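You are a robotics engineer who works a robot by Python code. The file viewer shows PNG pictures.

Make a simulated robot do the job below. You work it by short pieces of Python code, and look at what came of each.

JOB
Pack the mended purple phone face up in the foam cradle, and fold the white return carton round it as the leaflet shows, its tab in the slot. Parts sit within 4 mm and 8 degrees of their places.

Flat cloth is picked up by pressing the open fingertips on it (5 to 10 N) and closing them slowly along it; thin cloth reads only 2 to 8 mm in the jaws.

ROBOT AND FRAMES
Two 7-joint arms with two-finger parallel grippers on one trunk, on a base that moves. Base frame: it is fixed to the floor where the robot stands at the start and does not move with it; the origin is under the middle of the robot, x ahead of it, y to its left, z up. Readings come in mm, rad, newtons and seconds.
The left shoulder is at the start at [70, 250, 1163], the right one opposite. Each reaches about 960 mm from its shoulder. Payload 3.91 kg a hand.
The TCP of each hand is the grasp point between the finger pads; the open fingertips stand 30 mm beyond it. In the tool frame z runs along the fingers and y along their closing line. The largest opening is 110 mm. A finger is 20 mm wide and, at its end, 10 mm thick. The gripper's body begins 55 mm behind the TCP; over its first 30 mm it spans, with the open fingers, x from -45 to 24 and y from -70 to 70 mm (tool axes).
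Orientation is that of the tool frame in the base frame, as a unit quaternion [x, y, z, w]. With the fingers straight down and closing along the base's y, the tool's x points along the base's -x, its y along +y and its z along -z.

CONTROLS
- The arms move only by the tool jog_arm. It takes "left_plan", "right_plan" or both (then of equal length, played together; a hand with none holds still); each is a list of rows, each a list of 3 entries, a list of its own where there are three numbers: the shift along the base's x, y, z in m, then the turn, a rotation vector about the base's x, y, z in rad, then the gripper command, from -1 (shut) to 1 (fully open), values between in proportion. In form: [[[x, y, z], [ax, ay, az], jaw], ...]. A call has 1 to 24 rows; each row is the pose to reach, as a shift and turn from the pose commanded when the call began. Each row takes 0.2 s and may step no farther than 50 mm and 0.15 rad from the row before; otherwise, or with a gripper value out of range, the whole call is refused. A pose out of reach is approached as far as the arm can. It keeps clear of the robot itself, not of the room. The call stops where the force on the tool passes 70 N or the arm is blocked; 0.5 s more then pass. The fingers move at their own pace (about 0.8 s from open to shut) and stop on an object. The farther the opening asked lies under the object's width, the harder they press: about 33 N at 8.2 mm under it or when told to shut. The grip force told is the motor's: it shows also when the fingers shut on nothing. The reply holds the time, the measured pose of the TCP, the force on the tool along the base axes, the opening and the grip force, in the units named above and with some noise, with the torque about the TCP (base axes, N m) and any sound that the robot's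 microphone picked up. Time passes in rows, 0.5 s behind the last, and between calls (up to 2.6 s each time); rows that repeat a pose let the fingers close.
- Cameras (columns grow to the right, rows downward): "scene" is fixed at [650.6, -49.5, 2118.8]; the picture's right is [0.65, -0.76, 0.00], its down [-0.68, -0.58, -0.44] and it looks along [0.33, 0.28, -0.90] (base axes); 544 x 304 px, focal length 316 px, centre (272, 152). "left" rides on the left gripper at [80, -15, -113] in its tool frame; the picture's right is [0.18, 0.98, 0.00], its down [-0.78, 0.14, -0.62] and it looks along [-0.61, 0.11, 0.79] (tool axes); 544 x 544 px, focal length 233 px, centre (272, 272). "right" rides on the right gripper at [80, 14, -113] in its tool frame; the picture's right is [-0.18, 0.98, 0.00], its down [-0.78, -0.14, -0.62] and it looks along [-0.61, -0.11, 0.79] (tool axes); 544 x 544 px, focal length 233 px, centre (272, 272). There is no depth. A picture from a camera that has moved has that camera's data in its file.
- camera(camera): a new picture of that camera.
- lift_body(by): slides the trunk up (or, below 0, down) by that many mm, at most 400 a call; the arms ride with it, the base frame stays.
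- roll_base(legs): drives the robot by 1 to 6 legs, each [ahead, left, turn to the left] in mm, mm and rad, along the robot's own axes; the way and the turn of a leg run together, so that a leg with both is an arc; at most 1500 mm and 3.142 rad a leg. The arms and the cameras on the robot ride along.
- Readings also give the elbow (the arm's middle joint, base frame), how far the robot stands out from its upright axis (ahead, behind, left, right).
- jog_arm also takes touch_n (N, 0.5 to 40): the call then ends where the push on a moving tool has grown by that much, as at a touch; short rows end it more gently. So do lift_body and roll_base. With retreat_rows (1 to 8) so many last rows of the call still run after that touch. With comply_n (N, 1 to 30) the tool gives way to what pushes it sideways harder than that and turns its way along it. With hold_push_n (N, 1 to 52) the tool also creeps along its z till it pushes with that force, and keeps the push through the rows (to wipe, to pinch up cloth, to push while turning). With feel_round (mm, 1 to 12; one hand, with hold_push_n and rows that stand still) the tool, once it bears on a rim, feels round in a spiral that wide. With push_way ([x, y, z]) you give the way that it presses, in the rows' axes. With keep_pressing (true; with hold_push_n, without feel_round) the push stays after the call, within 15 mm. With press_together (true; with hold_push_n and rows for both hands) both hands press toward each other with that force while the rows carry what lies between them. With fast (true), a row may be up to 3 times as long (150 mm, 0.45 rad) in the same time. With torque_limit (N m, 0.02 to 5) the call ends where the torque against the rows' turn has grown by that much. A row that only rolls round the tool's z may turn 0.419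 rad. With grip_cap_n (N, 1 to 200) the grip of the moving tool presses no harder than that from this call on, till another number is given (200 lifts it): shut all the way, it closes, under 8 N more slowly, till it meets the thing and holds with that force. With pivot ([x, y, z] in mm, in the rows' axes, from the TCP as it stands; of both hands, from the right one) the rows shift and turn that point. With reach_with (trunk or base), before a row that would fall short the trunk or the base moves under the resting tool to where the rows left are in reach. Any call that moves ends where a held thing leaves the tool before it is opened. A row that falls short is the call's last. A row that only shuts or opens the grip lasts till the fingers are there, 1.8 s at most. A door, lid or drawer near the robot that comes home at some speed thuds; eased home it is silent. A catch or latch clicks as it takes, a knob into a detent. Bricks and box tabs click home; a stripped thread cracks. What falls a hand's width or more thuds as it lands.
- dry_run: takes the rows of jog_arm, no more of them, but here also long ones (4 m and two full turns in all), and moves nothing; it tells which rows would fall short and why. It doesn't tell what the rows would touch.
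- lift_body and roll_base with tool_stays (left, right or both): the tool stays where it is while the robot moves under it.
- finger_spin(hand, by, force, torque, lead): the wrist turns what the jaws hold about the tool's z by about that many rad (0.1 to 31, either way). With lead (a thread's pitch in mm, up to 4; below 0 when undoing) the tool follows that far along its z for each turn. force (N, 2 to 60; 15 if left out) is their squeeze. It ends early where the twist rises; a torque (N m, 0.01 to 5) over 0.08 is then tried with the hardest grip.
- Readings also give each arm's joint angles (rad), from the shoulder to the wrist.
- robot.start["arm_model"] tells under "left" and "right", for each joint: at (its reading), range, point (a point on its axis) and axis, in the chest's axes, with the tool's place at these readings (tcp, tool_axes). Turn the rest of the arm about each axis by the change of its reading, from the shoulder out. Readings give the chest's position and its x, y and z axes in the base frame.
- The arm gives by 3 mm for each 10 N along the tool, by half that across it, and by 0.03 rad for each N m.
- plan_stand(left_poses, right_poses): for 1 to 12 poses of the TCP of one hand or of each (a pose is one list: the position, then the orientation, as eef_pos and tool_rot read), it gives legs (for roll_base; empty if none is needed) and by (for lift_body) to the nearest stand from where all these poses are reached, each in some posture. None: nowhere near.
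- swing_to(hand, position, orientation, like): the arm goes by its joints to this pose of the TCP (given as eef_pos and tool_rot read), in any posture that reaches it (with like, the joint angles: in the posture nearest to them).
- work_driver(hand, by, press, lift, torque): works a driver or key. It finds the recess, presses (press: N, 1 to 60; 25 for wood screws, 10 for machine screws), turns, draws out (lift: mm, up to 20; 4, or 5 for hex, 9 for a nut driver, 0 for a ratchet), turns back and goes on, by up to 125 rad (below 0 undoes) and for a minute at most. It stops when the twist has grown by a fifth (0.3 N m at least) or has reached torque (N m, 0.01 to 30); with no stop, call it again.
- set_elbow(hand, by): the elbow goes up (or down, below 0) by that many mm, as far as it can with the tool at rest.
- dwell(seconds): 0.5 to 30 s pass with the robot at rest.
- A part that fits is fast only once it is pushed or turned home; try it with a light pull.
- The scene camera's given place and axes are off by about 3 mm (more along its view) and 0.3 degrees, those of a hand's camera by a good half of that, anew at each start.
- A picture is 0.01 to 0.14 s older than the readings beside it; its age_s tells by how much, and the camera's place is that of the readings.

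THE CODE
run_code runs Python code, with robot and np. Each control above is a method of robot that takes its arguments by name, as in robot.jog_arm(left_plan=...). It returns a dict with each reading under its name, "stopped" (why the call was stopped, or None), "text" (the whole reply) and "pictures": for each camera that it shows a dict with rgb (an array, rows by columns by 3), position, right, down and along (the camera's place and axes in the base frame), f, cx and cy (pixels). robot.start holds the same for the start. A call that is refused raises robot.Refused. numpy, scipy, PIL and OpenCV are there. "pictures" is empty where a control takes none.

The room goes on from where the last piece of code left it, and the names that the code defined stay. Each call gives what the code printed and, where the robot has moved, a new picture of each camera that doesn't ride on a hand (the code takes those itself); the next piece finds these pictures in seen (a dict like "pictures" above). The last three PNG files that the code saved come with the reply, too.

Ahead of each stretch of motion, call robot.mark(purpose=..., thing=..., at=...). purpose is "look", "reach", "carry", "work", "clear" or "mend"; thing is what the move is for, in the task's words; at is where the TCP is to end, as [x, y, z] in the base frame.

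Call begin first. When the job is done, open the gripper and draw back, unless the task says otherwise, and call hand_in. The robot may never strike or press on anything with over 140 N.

Request:
begin()

```text
The code runs in /workdir/runs/start0.
time_s: 0.0
left_eef_pos: [455.1, 430.0, 1102.4]
left_tool_rot: [0.0, 1.0, -0.001, 0.0]
left_wrist_force: [0.3, -0.2, -0.2]
left_torque: [0.01, 0.01, -0.02]
left_grip_width: 110.3
left_gripper_force: 0.2
left_joint angles: [1.213, 1.306, -0.778, 2.03, 1.688, -2.011, 0.712]
left_elbow: [185.6, 632.3, 1133.9]
right_eef_pos: [501.5, 23.7, 1116.8]
right_tool_rot: [0.0, 1.0, -0.001, -0.001]
right_wrist_force: [1.0, -0.4, 0.4]
right_torque: [-0.02, 0.0, 0.0]
right_grip_width: 109.9
right_gripper_force: 0.1
right_joint angles: [1.634, 0.244, -1.258, 1.745, -1.452, 1.881, -1.613]
right_elbow: [461.6, -328.4, 1192.9]
trunk travel left (down, up): [-598.0, 342.0]
robot x, y, heading: [-2.3, -0.7, 0.0]
stands out: [547.0, 290.0, 715.0, 395.0]
chest position: [4.1, 2.3, 1162.6]
chest axes: [[1.0, 0.0, -0.0035], [0.0, 1.0, -0.0016], [0.0035, 0.0016, 1.0]]
at 0 s; pictures: scene
```

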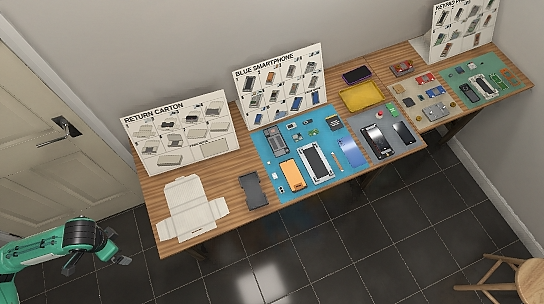

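```python
from PIL import Image
import cv2, json
print(robot.start.keys())
p=robot.start['pictures']['scene']
print({k:v for k,v in p.items() if k!='rgb'})
im=Image.fromarray(p['rgb'])
im.resize((1632,912),Image.LANCZOS).save('s.png')
for c in ['left','right']:
    r=robot.camera(camera=c)
    pp=r['pictures'][c]
    print({k:v for k,v in pp.items() if k!='rgb'})
    Image.fromarray(pp['rgb']).resize((1088,1088),Image.LANCZOS).save(c+'.png')
print(robot.start['arm_model'])
```

```text
dict_keys(['stopped', 'text', 'time_s', 'left_eef_pos', 'left_tool_rot', 'left_wrist_force', 'left_torque', 'left_grip_width', 'left_gripper_force', 'left_joint angles', 'left_elbow', 'right_eef_pos', 'right_tool_rot', 'right_wrist_force', 'right_torque', 'right_grip_width', 'right_gripper_force', 'right_joint angles', 'right_elbow', 'trunk travel left (down, up)', 'robot x, y, heading', 'stands out', 'chest position', 'chest axes', 'pictures', 'arm_model'])
{'position': array([ 650.6,  -49.5, 2118.8]), 'right': array([ 0.6483, -0.7614,  0.    ]), 'down': array([-0.6846, -0.583 , -0.4375]), 'along': array([ 0.3331,  0.2837, -0.8992]), 'f': 316.1, 'cx': 272.0, 'cy': 152.0, 'age_s': 0.038}
{'position': array([ 376.3,  415.1, 1215.6]), 'right': array([-0.1771,  0.9842, -0.0018]), 'down': array([0.7766, 0.1409, 0.614 ]), 'along': array([ 0.6046,  0.1074, -0.7893]), 'f': 233.2, 'cx': 272.0, 'cy': 272.0, 'age_s': 0.023}
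{'position': array([ 421.6,   39.6, 1232. ]), 'right': array([ 0.1779,  0.984 , -0.0013]), 'down': array([ 0.7758, -0.1395,  0.6154]), 'along': array([ 0.6054, -0.1105, -0.7883]), 'f': 233.2, 'cx': 272.0, 'cy': 272.0, 'age_s': 0.042}
{'left': {'at': [1.21353, 1.30586, -0.77824, 2.02947, 1.68843, -2.00992, 0.71262], 'range': [[-1.15192, 2.96706], [-0.40143, 2.56563], [-2.56563, 2.56563], [0.03491, 2.51327], [-2.86234, 2.86234], [-2.00713, 2.00713], [-3.00197, 3.00197]], 'point': [[65.9, 172.5, 0.9], [65.9, 248.1, 1.0], [95.4, 363.9, -9.7], [181.8, 630.5, -26.0], [274.8, 576.0, 26.9], [446.4, 426.8, 134.5], [446.8, 426.9, 79.5]], 'axis': [[0.0, -1.0, -0.0016], [0.3464, -0.0015, 0.9381], [-0.2457, -0.9652, 0.0892], [0.4015, -0.1851, -0.8969], [-0.6822, 0.5929, -0.4278], [-0.6539, -0.7565, -0.0057], [-0.006, -0.0024, 1.0]], 'slides': [False, False, False, False, False, False, False], 'tcp': [447.6, 427.2, -55.5], 'tool_axes': [[-1.0, 0.0001, -0.006], [0.0001, 1.0, 0.0024], [0.006, 0.0024, -1.0]]}, 'right': {'at': [1.6331, 0.2447, -1.25838, 1.74533, -1.45211, 1.88059, -1.61321], 'range': [[-1.15192, 2.96706], [-0.40143, 2.56563], [-2.56563, 2.56563], [0.03491, 2.51327], [-2.86234, 2.86234], [-2.00713, 2.00713], [-3.00197, 3.00197]], 'point': [[65.9, -176.3, 0.3], [65.9, -251.9, 0.2], [182.1, -281.0, 7.8], [457.3, -330.4, 32.0], [481.7, -219.4, 70.8], [491.3, 19.9, 148.1], [491.6, 20.0, 93.1]], 'axis': [[0.0, -1.0, -0.0016], [0.0658, 0.0016, -0.9978], [0.9681, -0.2423, 0.0634], [-0.1369, -0.2997, 0.9442], [0.0383, 0.9508, 0.3074], [-0.9991, 0.0423, -0.0061], [0.0062, 0.0023, -1.0]], 'slides': [False, False, False, False, False, False, False], 'tcp': [492.5, 20.3, -41.9], 'tool_axes': [[-1.0, -0.0001, -0.0062], [-0.0001, 1.0, 0.0023], [0.0062, 0.0023, -1.0]]}}
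at 0 s; pictures: s.png, left.png, right.png
```

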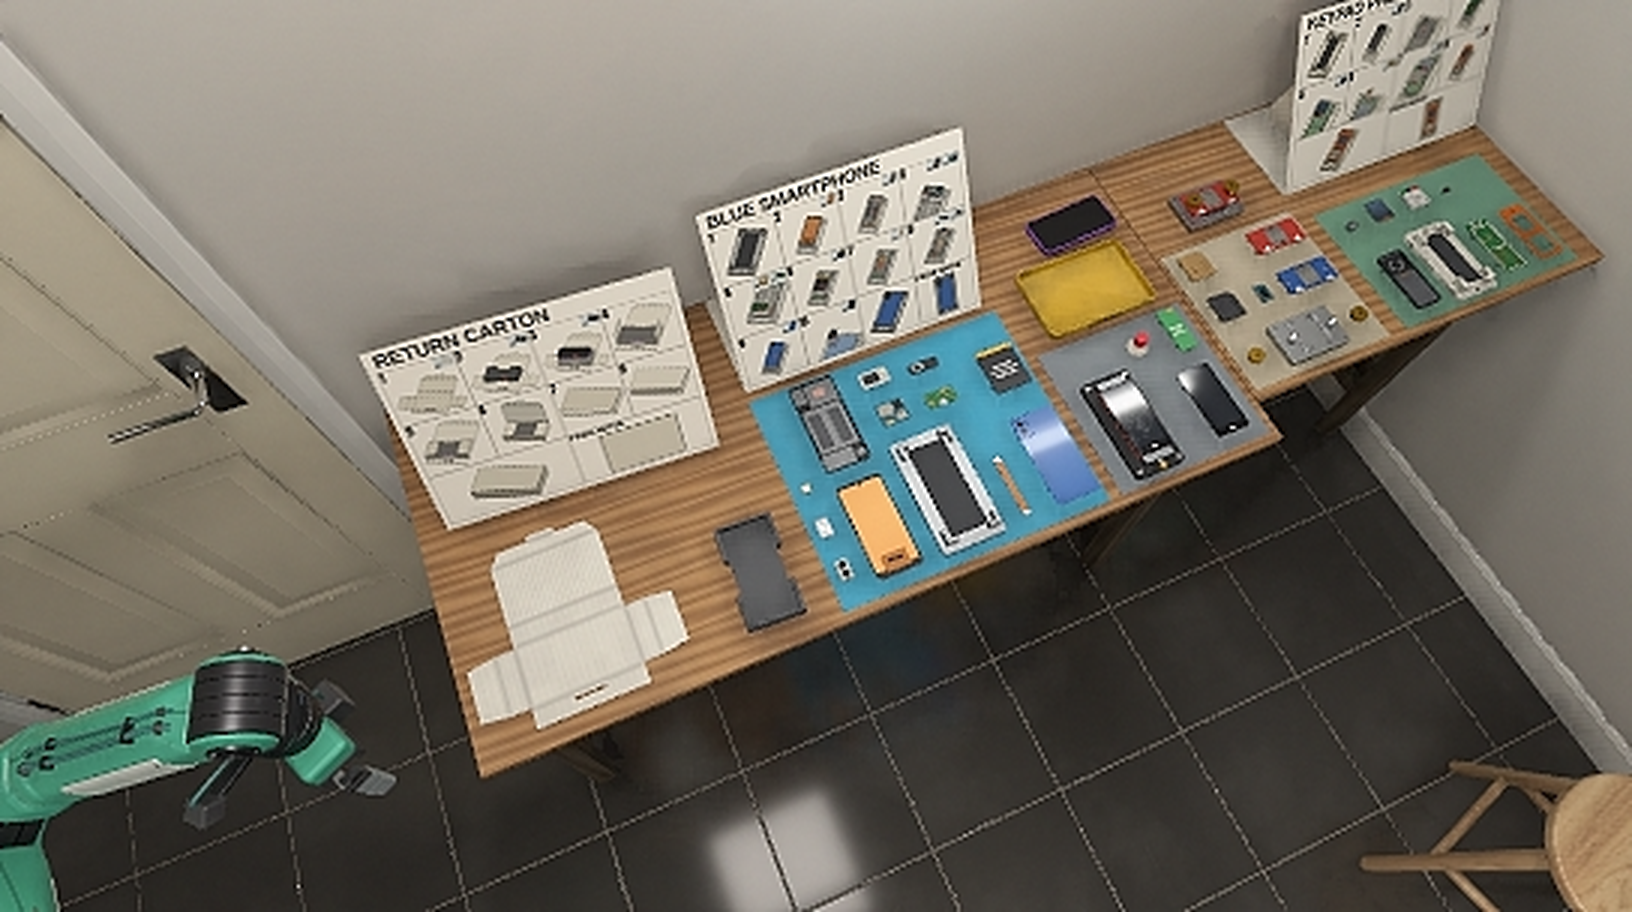

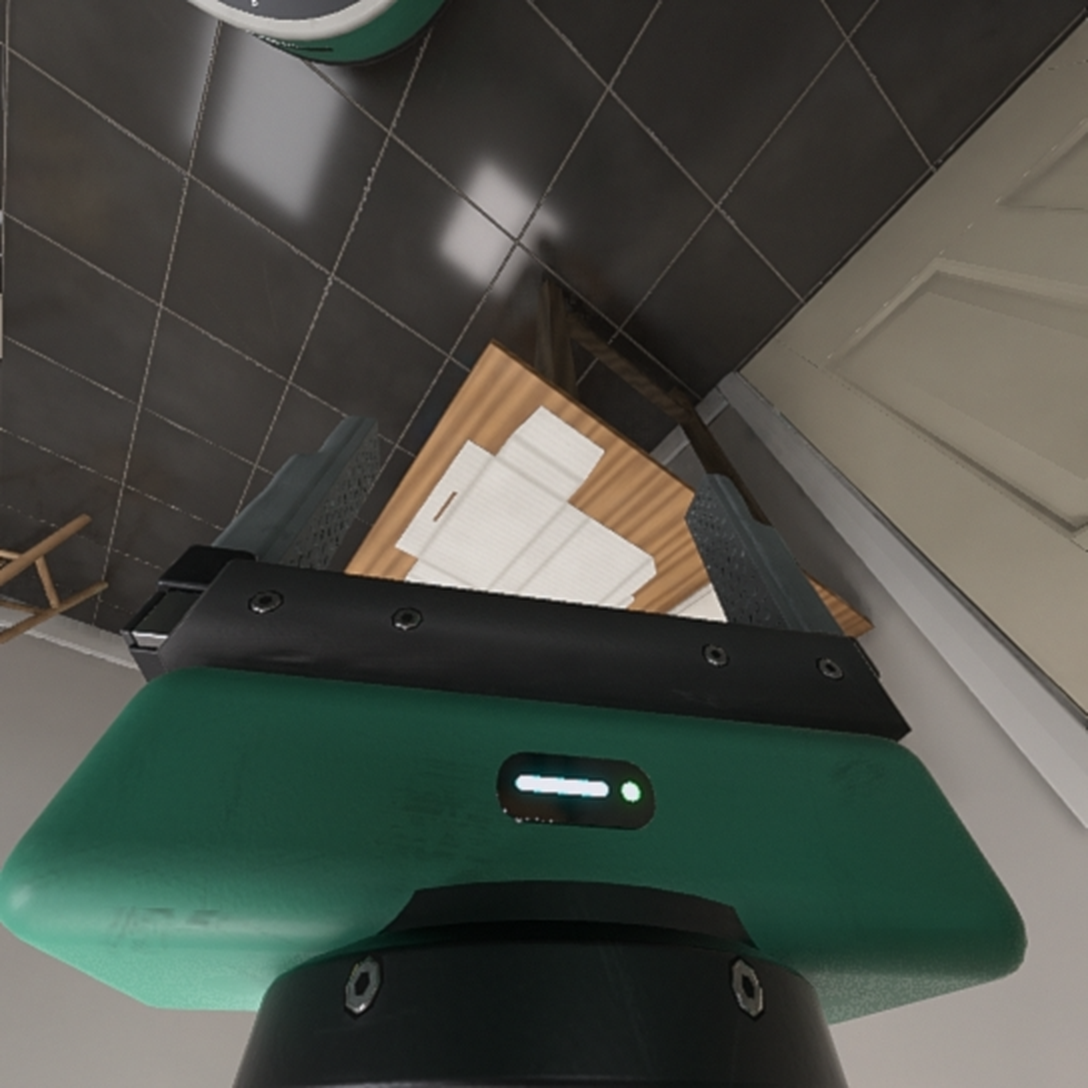

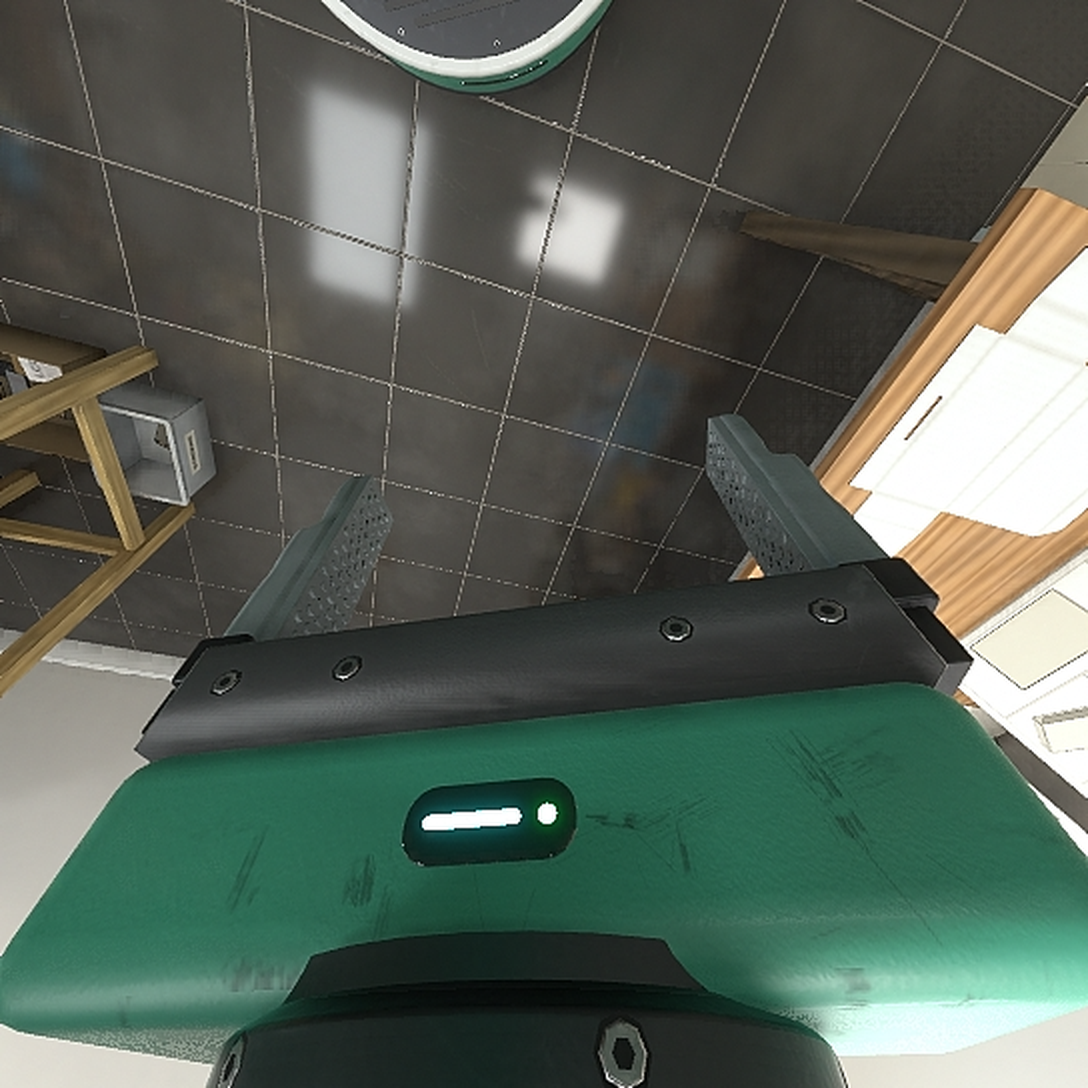

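```python
from scipy.spatial.transform import Rotation as R
def snap(c,n=1):
    ps=[robot.camera(camera=c)['pictures'][c] for i in range(n)]
    p=dict(ps[-1]); p['rgb']=np.mean([q['rgb'].astype(float) for q in ps],0).round().astype(np.uint8)
    for k in ['position','right','down','along']:
        p[k]=np.mean([q[k] for q in ps],0)
    return p
def crop(p,box,name,s=6,grid=False):
    im=Image.fromarray(p['rgb']).crop(box)
    im=im.resize((im.width*s,im.height*s),Image.BICUBIC)
    if grid:
        from PIL import ImageDraw
        d=ImageDraw.Draw(im)
        for x in range((box[0]//grid+1)*grid,box[2],grid):
            X=(x-box[0])*s; d.line([(X,0),(X,8)],fill=(255,0,0)); d.text((X+2,8),str(x),fill=(255,0,0))
        for y in range((box[1]//grid+1)*grid,box[3],grid):
            Y=(y-box[1])*s; d.line([(0,Y),(8,Y)],fill=(255,0,0)); d.text((10,Y-4),str(y),fill=(255,0,0))
    im.save(name)
def ray(p,u,v):
    d=np.array(p['along'])+np.array(p['right'])*(u-p['cx'])/p['f']+np.array(p['down'])*(v-p['cy'])/p['f']
    return np.array(p['position'],float),d/np.linalg.norm(d)
def onz(p,u,v,z):
    o,d=ray(p,u,v); return o+d*(z-o[2])/d[2]
def proj(p,X):
    X=np.array(X,float)-p['position']
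    z=X@p['along']
    return np.stack([p['cx']+p['f']*(X@p['right'])/z,p['cy']+p['f']*(X@p['down'])/z],-1)
def tri(obs):
    A=np.zeros((3,3));b=np.zeros(3)
    rs=[ray(*o) for o in obs]
    for o,d in rs:
        M=np.eye(3)-np.outer(d,d);A+=M;b+=M@o
    X=np.linalg.solve(A,b)
    return X,[np.linalg.norm(np.cross(X-o,d)) for o,d in rs]
S0=snap('scene',12);L0=snap('left',6);R0=snap('right',6)
crop(S0,(110,80,250,185),'a.png',10,10)
crop(S0,(140,160,280,265),'b.png',10,10)
crop(L0,(160,160,380,330),'c.png',6,10)
print(robot.camera(camera='scene')['text'])
```

```text
taken
at 0 s; pictures: a.png, b.png, c.png
```

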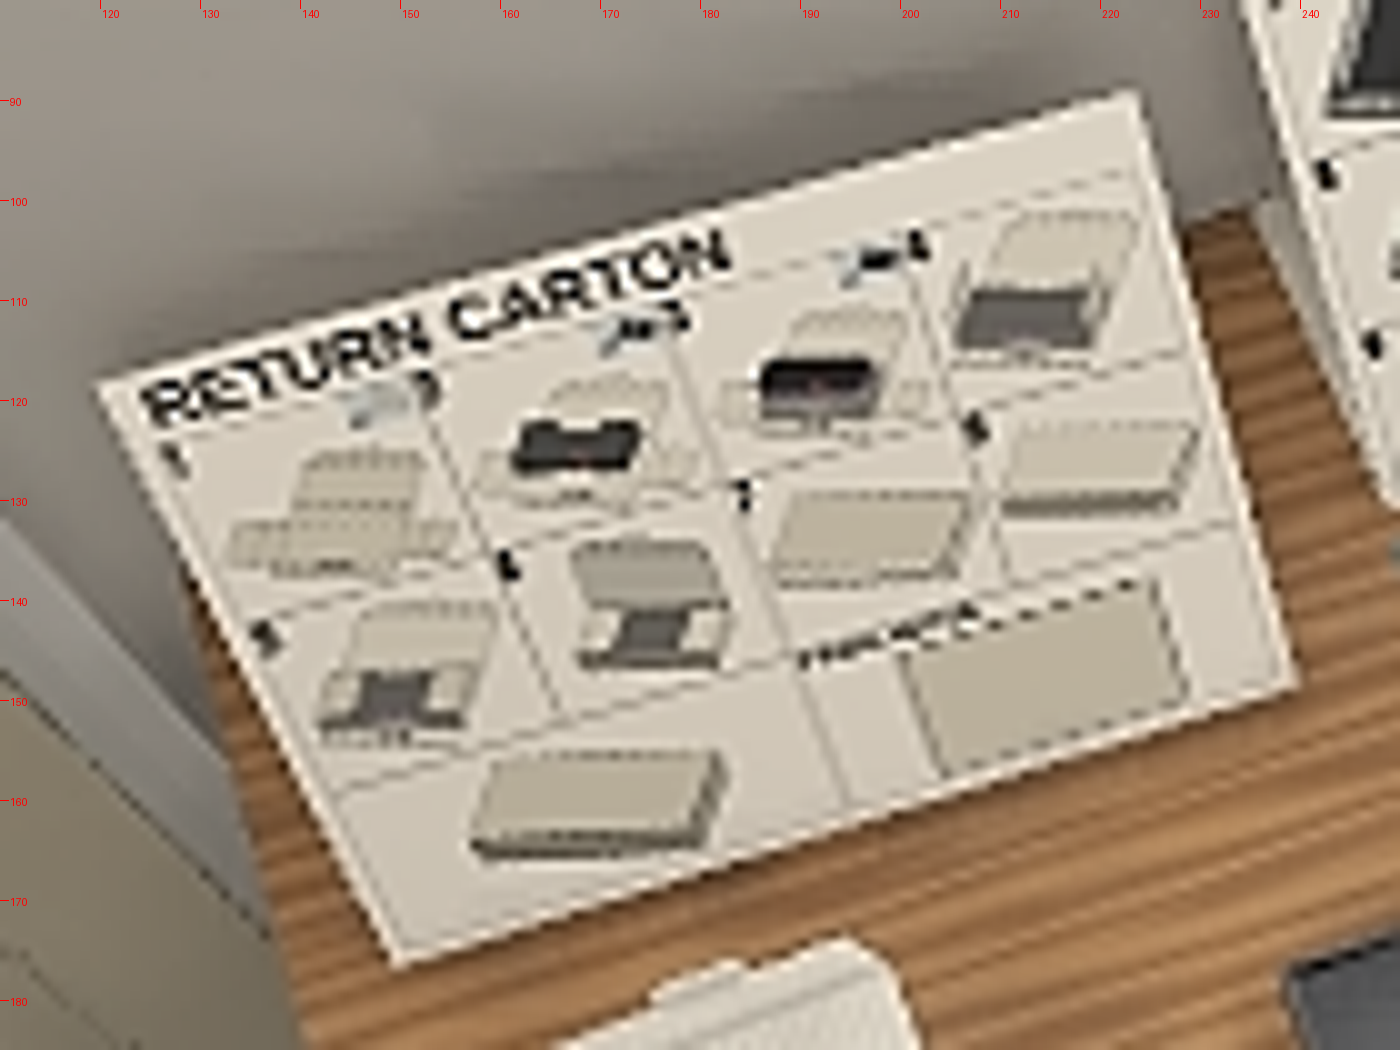

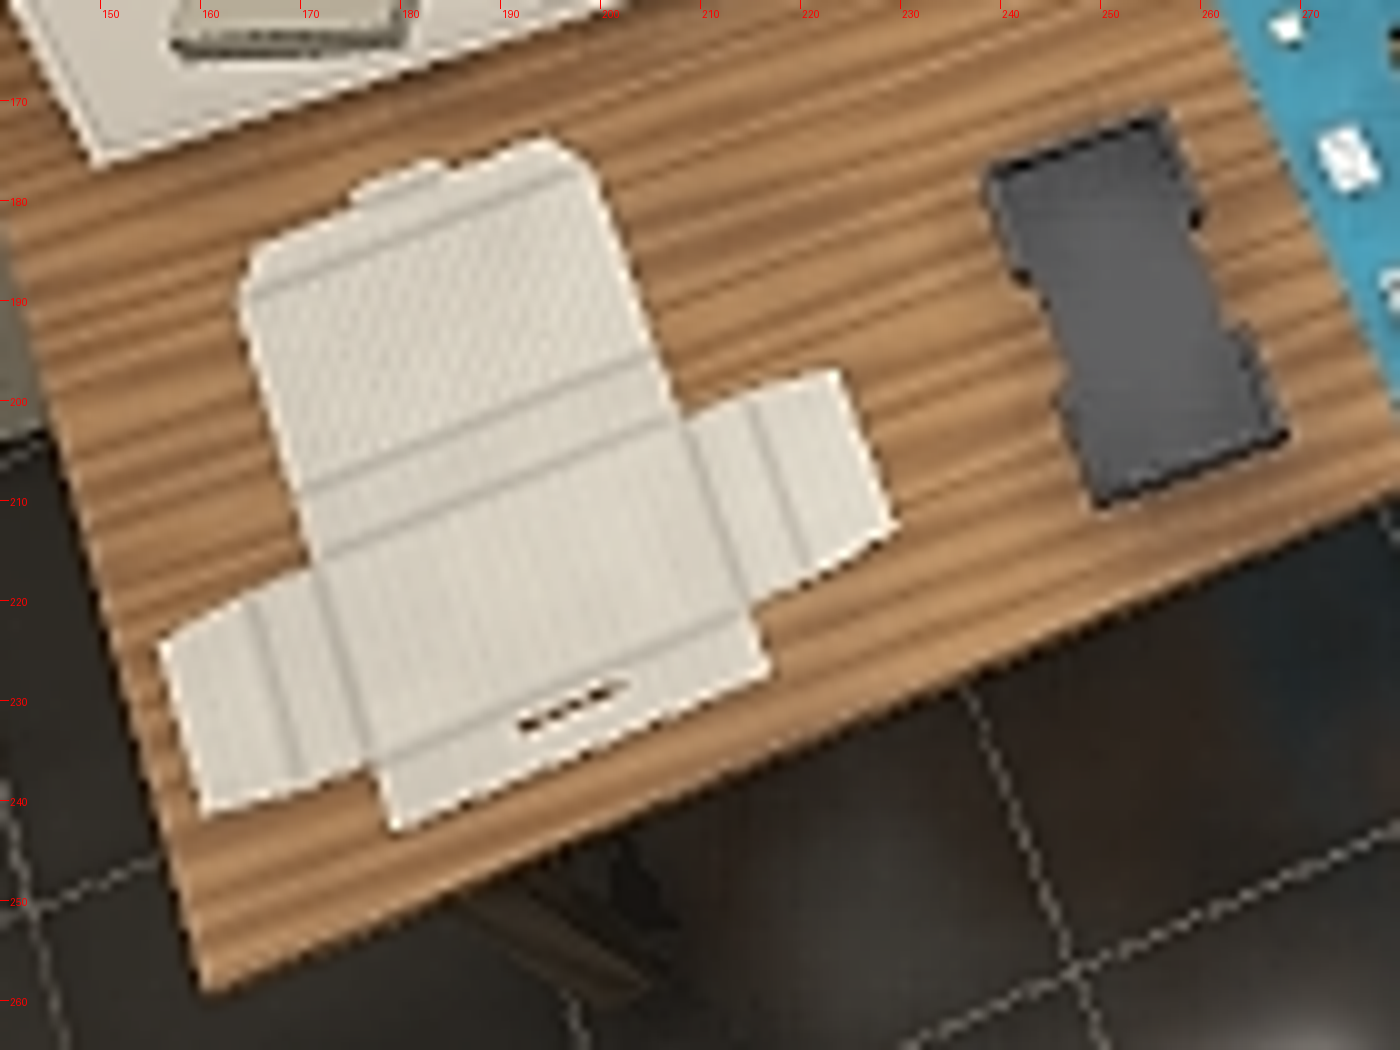

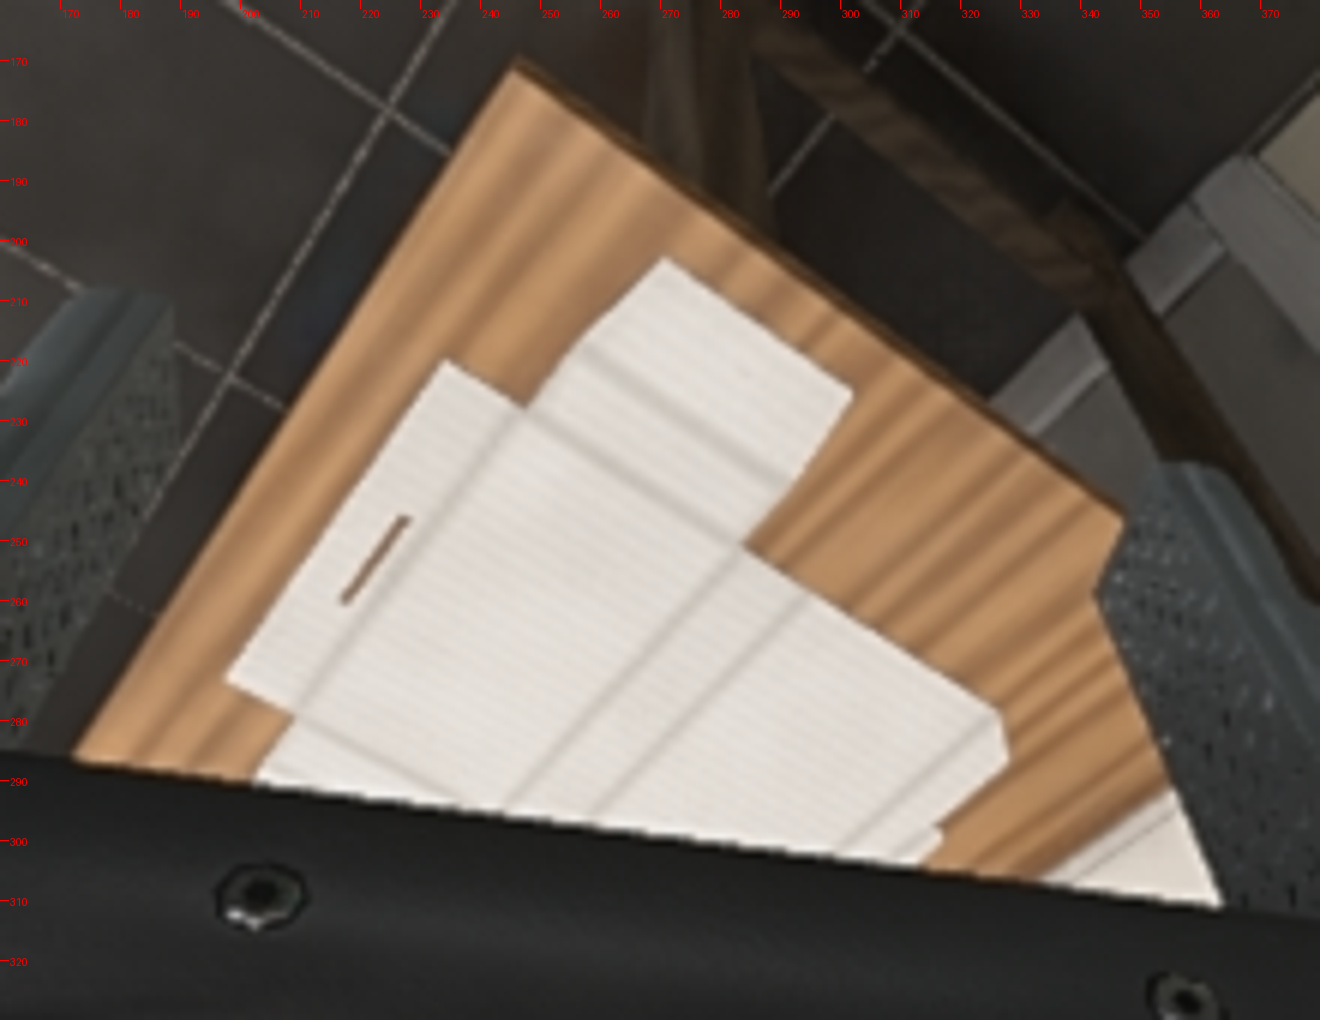

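```python
crop(R0,(400,80,544,300),'c.png',6,10)
print(tri([(S0,160.5,259.4),(L0,245.8,171.2),(R0,518,94.5)]))
print(tri([(S0,179.3,243.2),(L0,234,219.7),(R0,487.5,162)]))
print(tri([(S0,217.2,226.9),(L0,197.5,273),(R0,425,242)]))
print(tri([(S0,160.3,241.4),(L0,270.6,202.6)]))
print(tri([(S0,155.8,224.6),(L0,302.2,225.3)]))
```

```text
(array([489.72863402, 391.73907178, 805.18403005]), [np.float64(2.653157310623306), np.float64(1.8715790724408587), np.float64(1.3224657556671247)])
(array([579.91887382, 380.15895812, 808.10697237]), [np.float64(3.361657054533528), np.float64(2.739839492854521), np.float64(0.9774405307185744)])
(array([725.30778253, 310.28793236, 806.92036328]), [np.float64(3.62649419970831), np.float64(3.964936630460459), np.float64(0.7938679813579547)])
(array([534.22607551, 442.81793996, 811.777648  ]), [np.float64(3.6363918302990994), np.float64(3.6363918302989693)])
(array([567.77495526, 510.21323508, 809.02119985]), [np.float64(3.189855250435969), np.float64(3.1898552504358437)])
at 0 s; pictures: c.png
```

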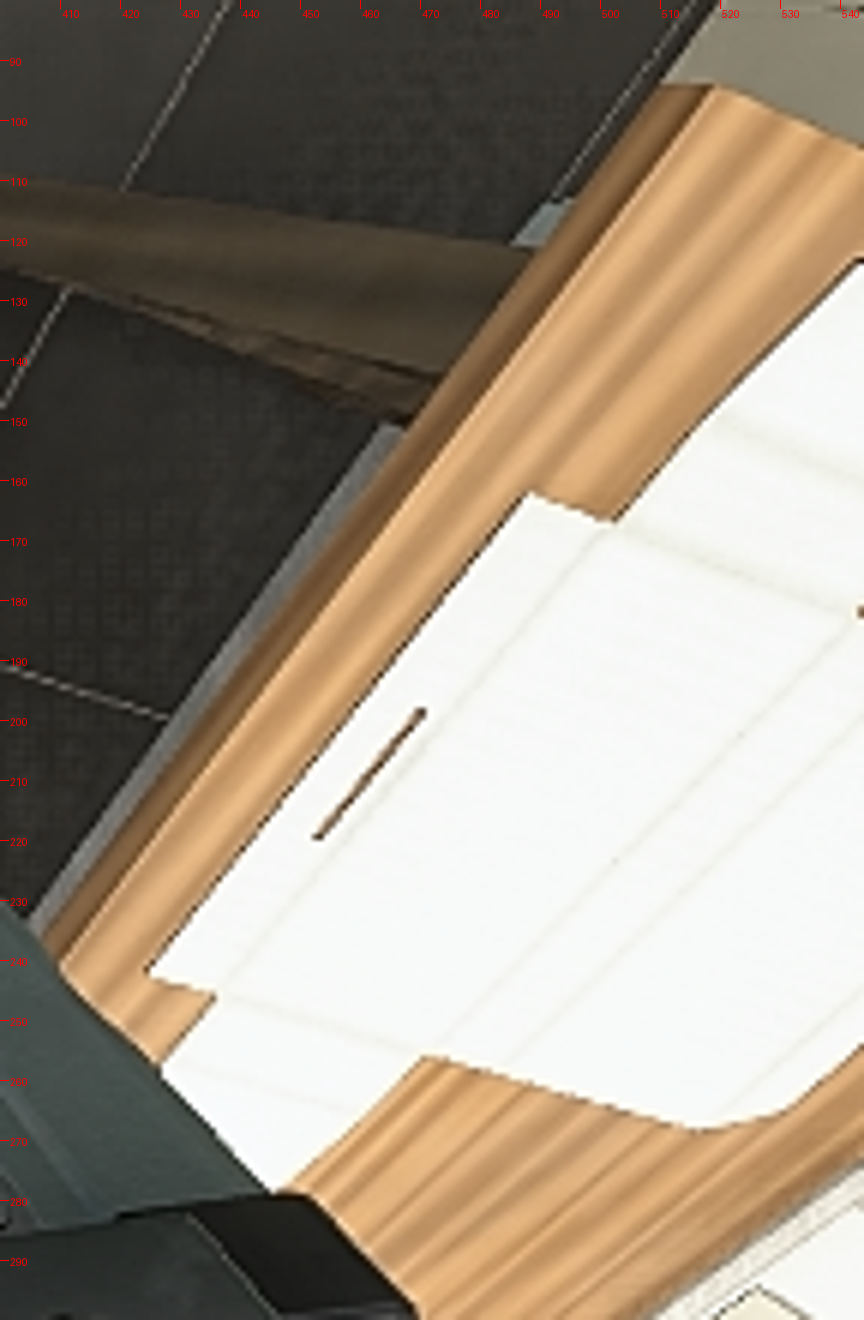

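```python
ZT=805.
c0=onz(S0,160.5,259.4,ZT); c1=onz(S0,1281/3,437/3,ZT)
print(c0,c1,np.degrees(np.arctan2(*(c1-c0)[[1,0]])),np.linalg.norm(c1-c0))
ea=(c1-c0)/np.linalg.norm(c1-c0); eb=np.cross([0,0,1],ea)
from PIL import ImageDraw
def topview(p,O,ea,eb,ar,br,z,name,s=2,grid=50):
    A,B=np.meshgrid(ar[0]+(np.arange(int((ar[1]-ar[0])*s))+.5)/s, br[1]-(np.arange(int((br[1]-br[0])*s))+.5)/s)
    X=np.array([O[0],O[1],z])+A[...,None]*ea+B[...,None]*eb
    uv=proj(p,X)-0.5
    out=cv2.remap(p['rgb'],uv[...,0].astype(np.float32),uv[...,1].astype(np.float32),cv2.INTER_CUBIC)
    im=Image.fromarray(out); d=ImageDraw.Draw(im)
    if grid:
        for a in range(int(np.ceil(ar[0]/grid))*grid,int(ar[1]),grid):
            d.text(((a-ar[0])*s+2,2),str(a),fill=(255,0,0))
            for b in range(int(np.ceil(br[0]/grid))*grid,int(br[1]),grid):
                x,y=(a-ar[0])*s,(br[1]-b)*s
                d.line([(x-3,y),(x+3,y)],fill=(255,0,0));d.line([(x,y-3),(x,y+3)],fill=(255,0,0))
        for b in range(int(np.ceil(br[0]/grid))*grid,int(br[1]),grid):
            d.text((2,(br[1]-b)*s+2),str(b),fill=(255,0,0))
    if name: im.save(name)
    return out
topview(S0,c0,ea,eb,(-100,1400),(-100,600),ZT,'a.png',1.2)
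topview(S0,c0,ea,eb,(-1000,2500),(-1500,800),0,'b.png',.4,250)
crop(S0,(320,45,420,125),'c.png',12,10)
print(ea,eb, (np.zeros(3)-c0)@ea,(np.zeros(3)-c0)@eb)
```

```text
[489.88335278 394.58640785 805.        ] [1631.35462666 -164.5452368   805.        ] -26.09719216861917 1271.0565939998412
[ 0.89804913 -0.43989516  0.        ] [ 0.43989516  0.89804913 -0.        ] -266.36266958884016 -569.8552981545289
at 0 s; pictures: a.png, b.png, c.png
```

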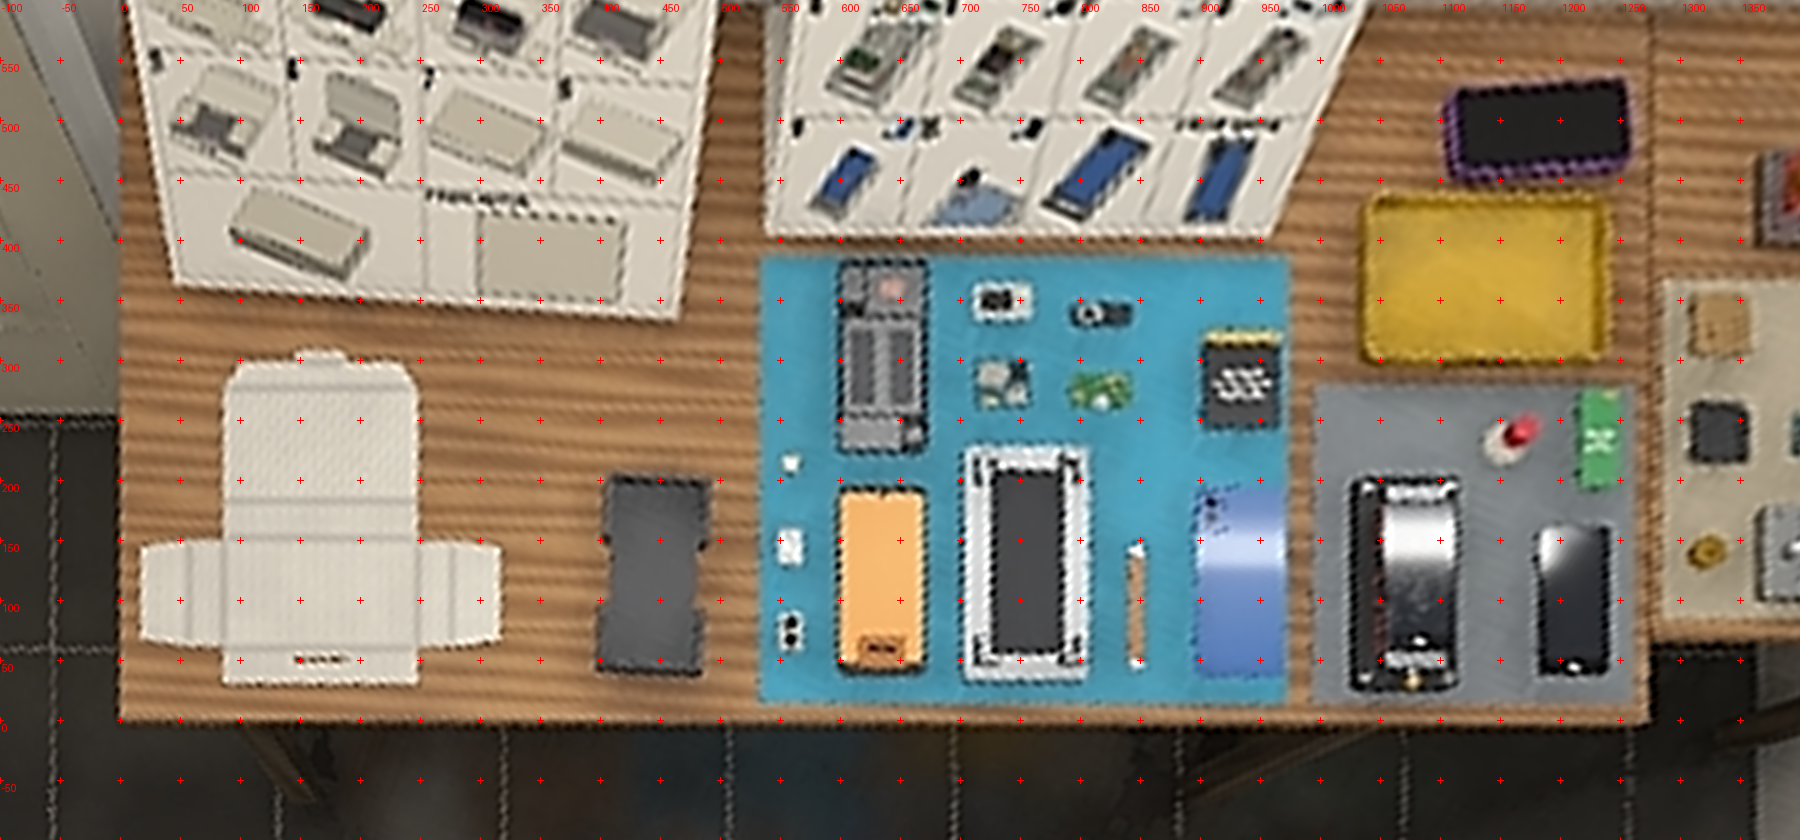

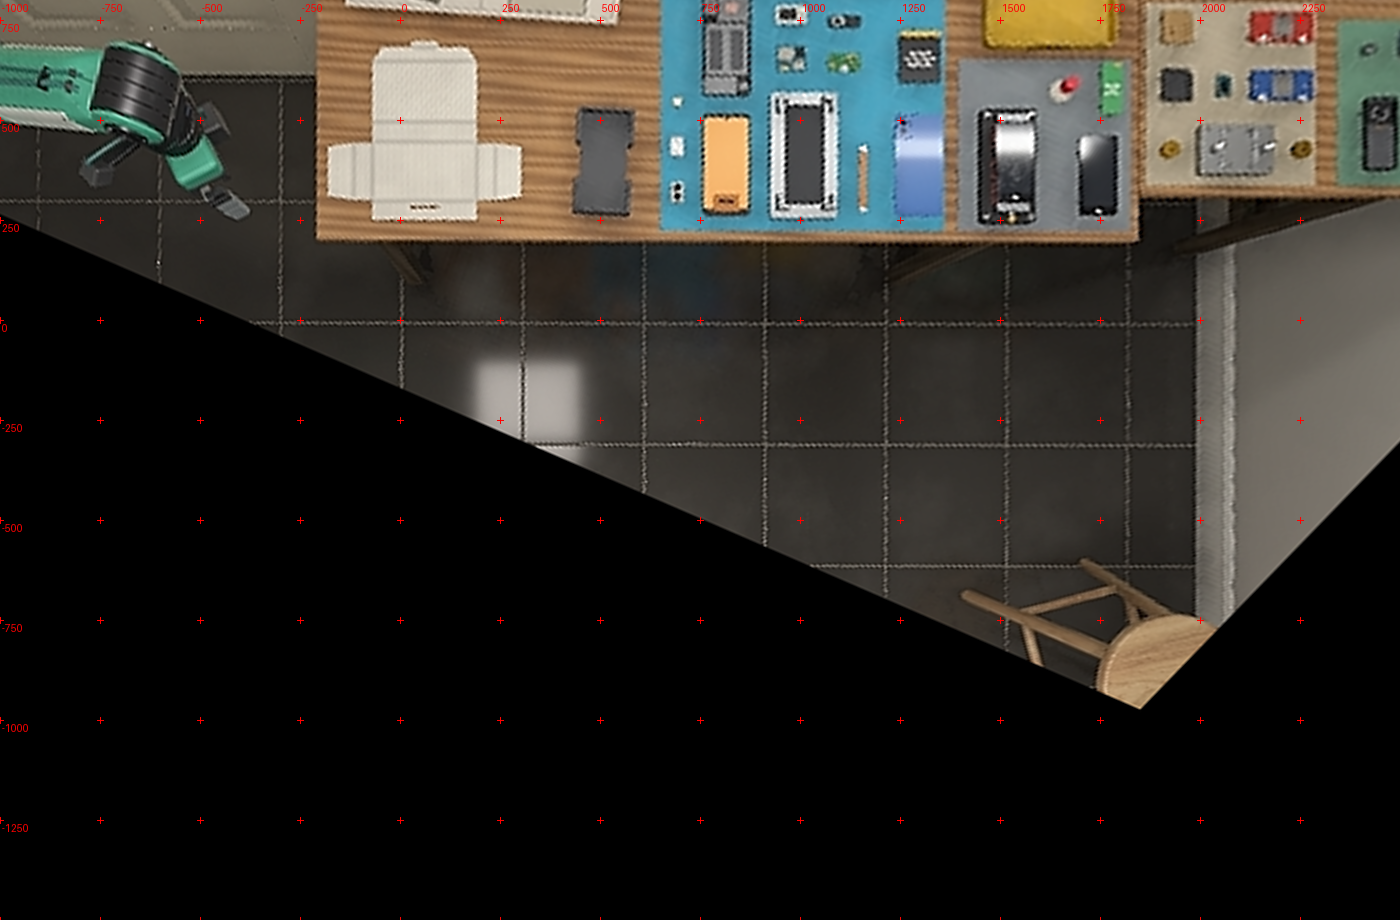

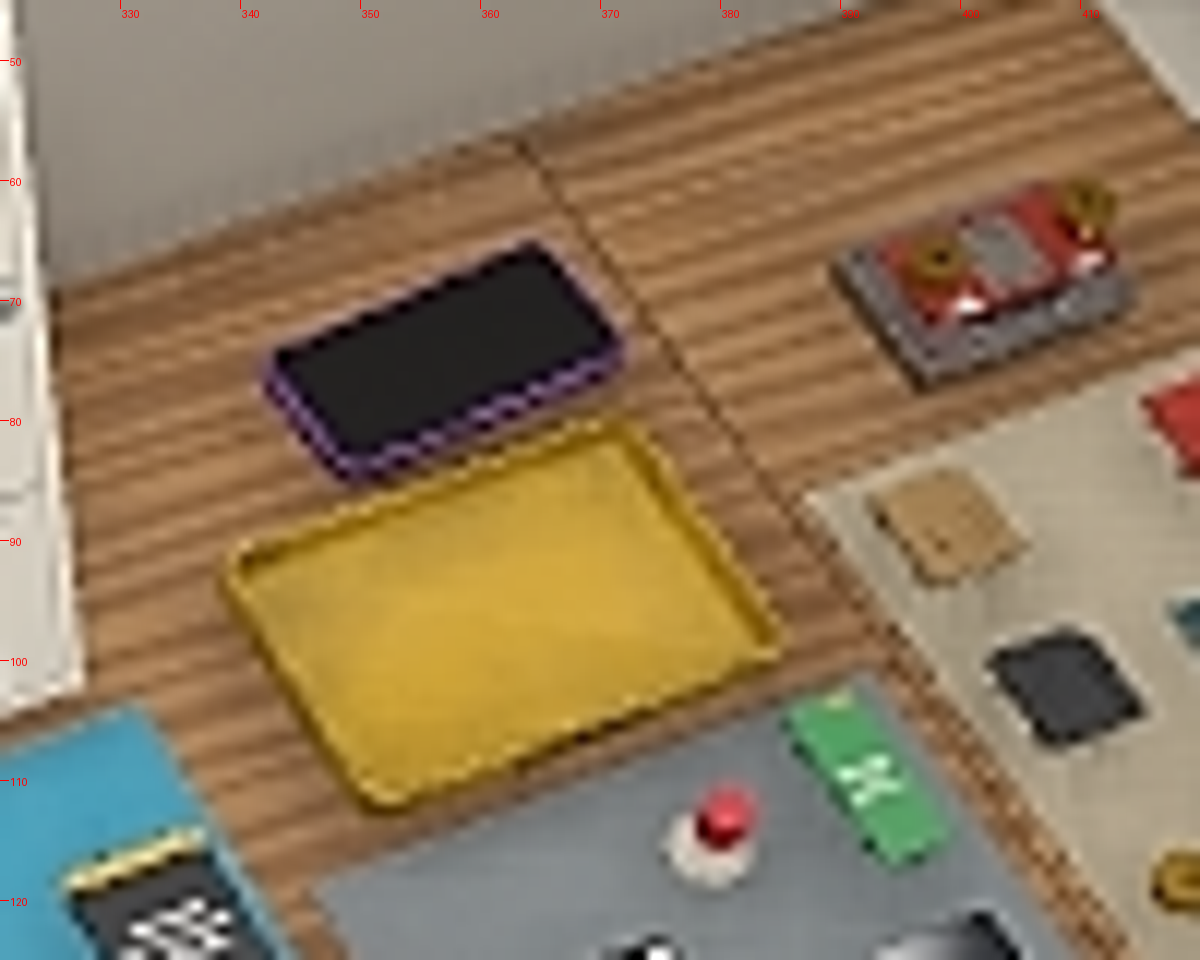

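```python
EZ=np.array([0,0,1.])
MB=np.stack([ea,eb,EZ],1)
def W(a,b,h): return c0+MB@np.array([a,b,h],float)
def Bn(X): return MB.T@(np.array(X,float)-c0)
np.set_printoptions(precision=2,suppress=True,linewidth=150)
for nm,bl,br,tl,tr in [('blue',(249,130),(327,102.5),(232.3,71),(320.5,42.5)),('carton',(149.3,176.7),(240,148.6),(119.6,118.3),(223.5,88.8))]:
    BL=Bn(onz(S0,*bl,ZT));BR=Bn(onz(S0,*br,ZT));w=np.linalg.norm(BR-BL)
    for h in range(0,400,2):
        TL=Bn(onz(S0,*tl,ZT+h));TR=Bn(onz(S0,*tr,ZT+h))
        if np.linalg.norm(TR-TL)<w: break
    print(nm,BL,BR,TL,TR)
for uv in [(341.7,74.8),(364.5,64.5),(372.3,73.7),(349.3,84.3)]:
    print('phone',Bn(onz(S0,*uv,ZT+9)))
for uv in [(338.3,91),(371.7,79),(385.3,99.3),(351.5,113)]:
    print('tray',Bn(onz(S0,*uv,ZT+14)))
print(Bn(S0['position']))
def Rb(xdir,zdir):
    z=MB@np.array(zdir,float);z/=np.linalg.norm(z)
    x=MB@np.array(xdir,float);x-=z*(x@z);x/=np.linalg.norm(x)
    return R.from_matrix(np.stack([x,np.cross(z,x),z],1))
q=Rb([-1,-.07,0],[0,0,-1]).as_quat()
print(robot.plan_stand(left_poses=[list(W(1178,488,32))+list(q),list(W(1178,488,200))+list(q)]))
```

```text
blue [540.14 409.44   0.  ] [956.56 401.15   0.  ] [541.44 557.46 262.  ] [957.55 552.33 262.  ]
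carton [ 44.57 363.82   0.  ] [465.04 333.6    0.  ] [ 55.85 514.13 260.  ] [476.35 486.33 260.  ]
phone [1103.92  519.69    9.  ]
phone [1248.43  532.07    9.  ]
phone [1253.93  462.39    9.  ]
phone [1109.72  450.17    9.  ]
tray [1035.01  432.61   14.  ]
tray [1229.44  430.84   14.  ]
tray [1225.06  294.74   14.  ]
tray [1030.5   291.34   14.  ]
[ 339.68 -328.11 1313.8 ]
{'stopped': None, 'text': 'legs: [[1125.0, 0.0, 0.0]]\nby: 0.0', 'legs': [[1125.0, 0.0, 0.0]], 'by': 0.0, 'pictures': {}}
at 0 s; pictures: scene
```

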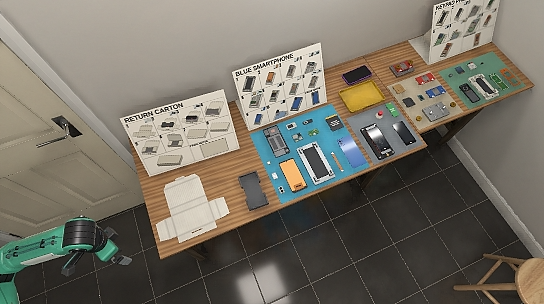

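```python
from scipy.optimize import least_squares
AM=robot.start['arm_model']
def fk(hand,q):
    m=AM[hand]; Rr=np.eye(3); t=np.zeros(3); pts=[]
    for i in range(7):
        p=np.array(m['point'][i]); ax=np.array(m['axis'][i]); ax=ax/np.linalg.norm(ax)
        pts.append(Rr@p+t)
        Ri=R.from_rotvec(ax*(q[i]-m['at'][i])).as_matrix()
        t=Rr@(p-Ri@p)+t; Rr=Rr@Ri
    return Rr@np.array(m['tcp'])+t, Rr@np.array(m['tool_axes']).T, np.array(pts)
def chest(x,y,hd,z): 
    Rc=R.from_rotvec([0,0,hd]).as_matrix()
    return np.array([x,y,z])+Rc@np.array([6,3,0]),Rc
def ik(hand,pos,rot,ch,q0,w=3.):
    cp,Rc=ch; rg=np.array(AM[hand]['range'])
    P=Rc.T@(np.array(pos)-cp); Rt=Rc.T@rot.as_matrix()
    q0=np.clip(q0,rg[:,0]+1e-3,rg[:,1]-1e-3)
    def f(q):
        p,Rm,_=fk(hand,q)
        return np.r_[p-P,300*R.from_matrix(Rm@Rt.T).as_rotvec(),w*(q-q0)]
    s=least_squares(f,q0,bounds=(rg[:,0],rg[:,1]))
    p,Rm,pts=fk(hand,s.x)
    return s.x,np.linalg.norm(s.fun[:6]),pts@Rc.T+cp
ST=dict(robot.start)
for ar,br in [(930,-390),(1000,-390),(960,-370)]:
  X=W(ar,br,0); ch=chest(X[0],X[1],0,1163); print(X)
  q=np.array(ST['left_joint angles'])
  for h in [250,120,32]:
    q,e,pts=ik('left',W(1179,491,h),Rb([-1,-.085,0],[0,0,-1]),ch,q)
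    print(q,round(e,2),Bn(pts[3]))
```

```text
[1153.51 -364.76  805.  ]
[ 1.4   1.11 -1.01  1.    1.28 -1.87 -0.54] 0.13 [902.52 266.59 337.05]
[ 1.16  1.12 -1.03  1.02  1.34 -1.62 -0.53] 0.02 [887.76 262.43 294.84]
[ 1.04  1.08 -1.05  0.95  1.35 -1.47 -0.55] 0.01 [895.54 256.22 264.84]
[1216.37 -395.55  805.  ]
[ 1.28  1.27 -0.92  1.15  1.34 -1.87 -0.55] 0.1 [906.03 263.92 333.75]
[ 1.04  1.29 -0.99  1.17  1.41 -1.59 -0.54] 0.02 [890.17 258.94 306.21]
[ 0.92  1.24 -1.02  1.1   1.43 -1.42 -0.56] 0.01 [898.63 255.98 280.84]
[1189.25 -359.99  805.  ]
[ 1.31  1.21 -0.94  1.17  1.33 -1.88 -0.48] 0.1 [890.27 285.91 330.73]
[ 1.08  1.23 -0.99  1.19  1.38 -1.61 -0.47] 0.02 [873.95 280.98 298.48]
[ 0.95  1.19 -1.03  1.12  1.39 -1.44 -0.49] 0.01 [880.91 276.65 272.04]
at 0 s; pictures: none, as the robot has not moved
```

```python
def upd(r,show=True):
    for k,v in r.items():
        if k not in('pictures',): ST[k]=v
    if show: print(r['text'])
    return r
X=W(960,-385,0)
robot.mark(purpose='reach',thing='purple phone',at=[float(v) for v in W(1179,491,32)])
r=upd(robot.roll_base(legs=[[float(X[0]),float(X[1]),0]]))
L1=snap('left',3)
Image.fromarray(L1['rgb']).resize((1088,1088),Image.LANCZOS).save('a.png')
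print(Bn(ST['left_eef_pos']),Bn(ST['right_eef_pos']))
```

```text
time_s: 6.6
left_eef_pos: [1614.7, 30.0, 1102.5]
left_tool_rot: [0.013, 1.0, -0.001, -0.001]
left_wrist_force: [-0.2, 0.3, -0.6]
left_torque: [0.02, 0.02, -0.03]
left_grip_width: 110.3
left_gripper_force: 0.1
left_joint angles: [1.213, 1.307, -0.778, 2.03, 1.691, -2.009, 0.712]
left_elbow: [1349.3, 238.9, 1135.9]
right_eef_pos: [1649.0, -378.4, 1115.9]
right_tool_rot: [0.014, 1.0, 0.0, -0.001]
right_wrist_force: [-0.5, 0.0, -0.7]
right_torque: [0.05, -0.01, 0.04]
right_grip_width: 109.9
right_gripper_force: 0.1
right_joint angles: [1.634, 0.243, -1.258, 1.745, -1.45, 1.881, -1.611]
right_elbow: [1603.3, -732.7, 1194.7]
trunk travel left (down, up): [-598.0, 342.0]
robot x, y, heading: [1152.4, -386.6, -0.026]
stands out: [548.0, 290.0, 715.0, 395.0]
chest position: [1154.3, -388.1, 1161.3]
chest axes: [[0.9997, -0.0256, -0.0043], [0.0256, 0.9997, -0.0014], [0.0044, 0.0013, 1.0]]
[1170.52  167.38  297.5 ] [1380.98 -184.29  310.9 ]
at 7 s; pictures: scene, a.png
```

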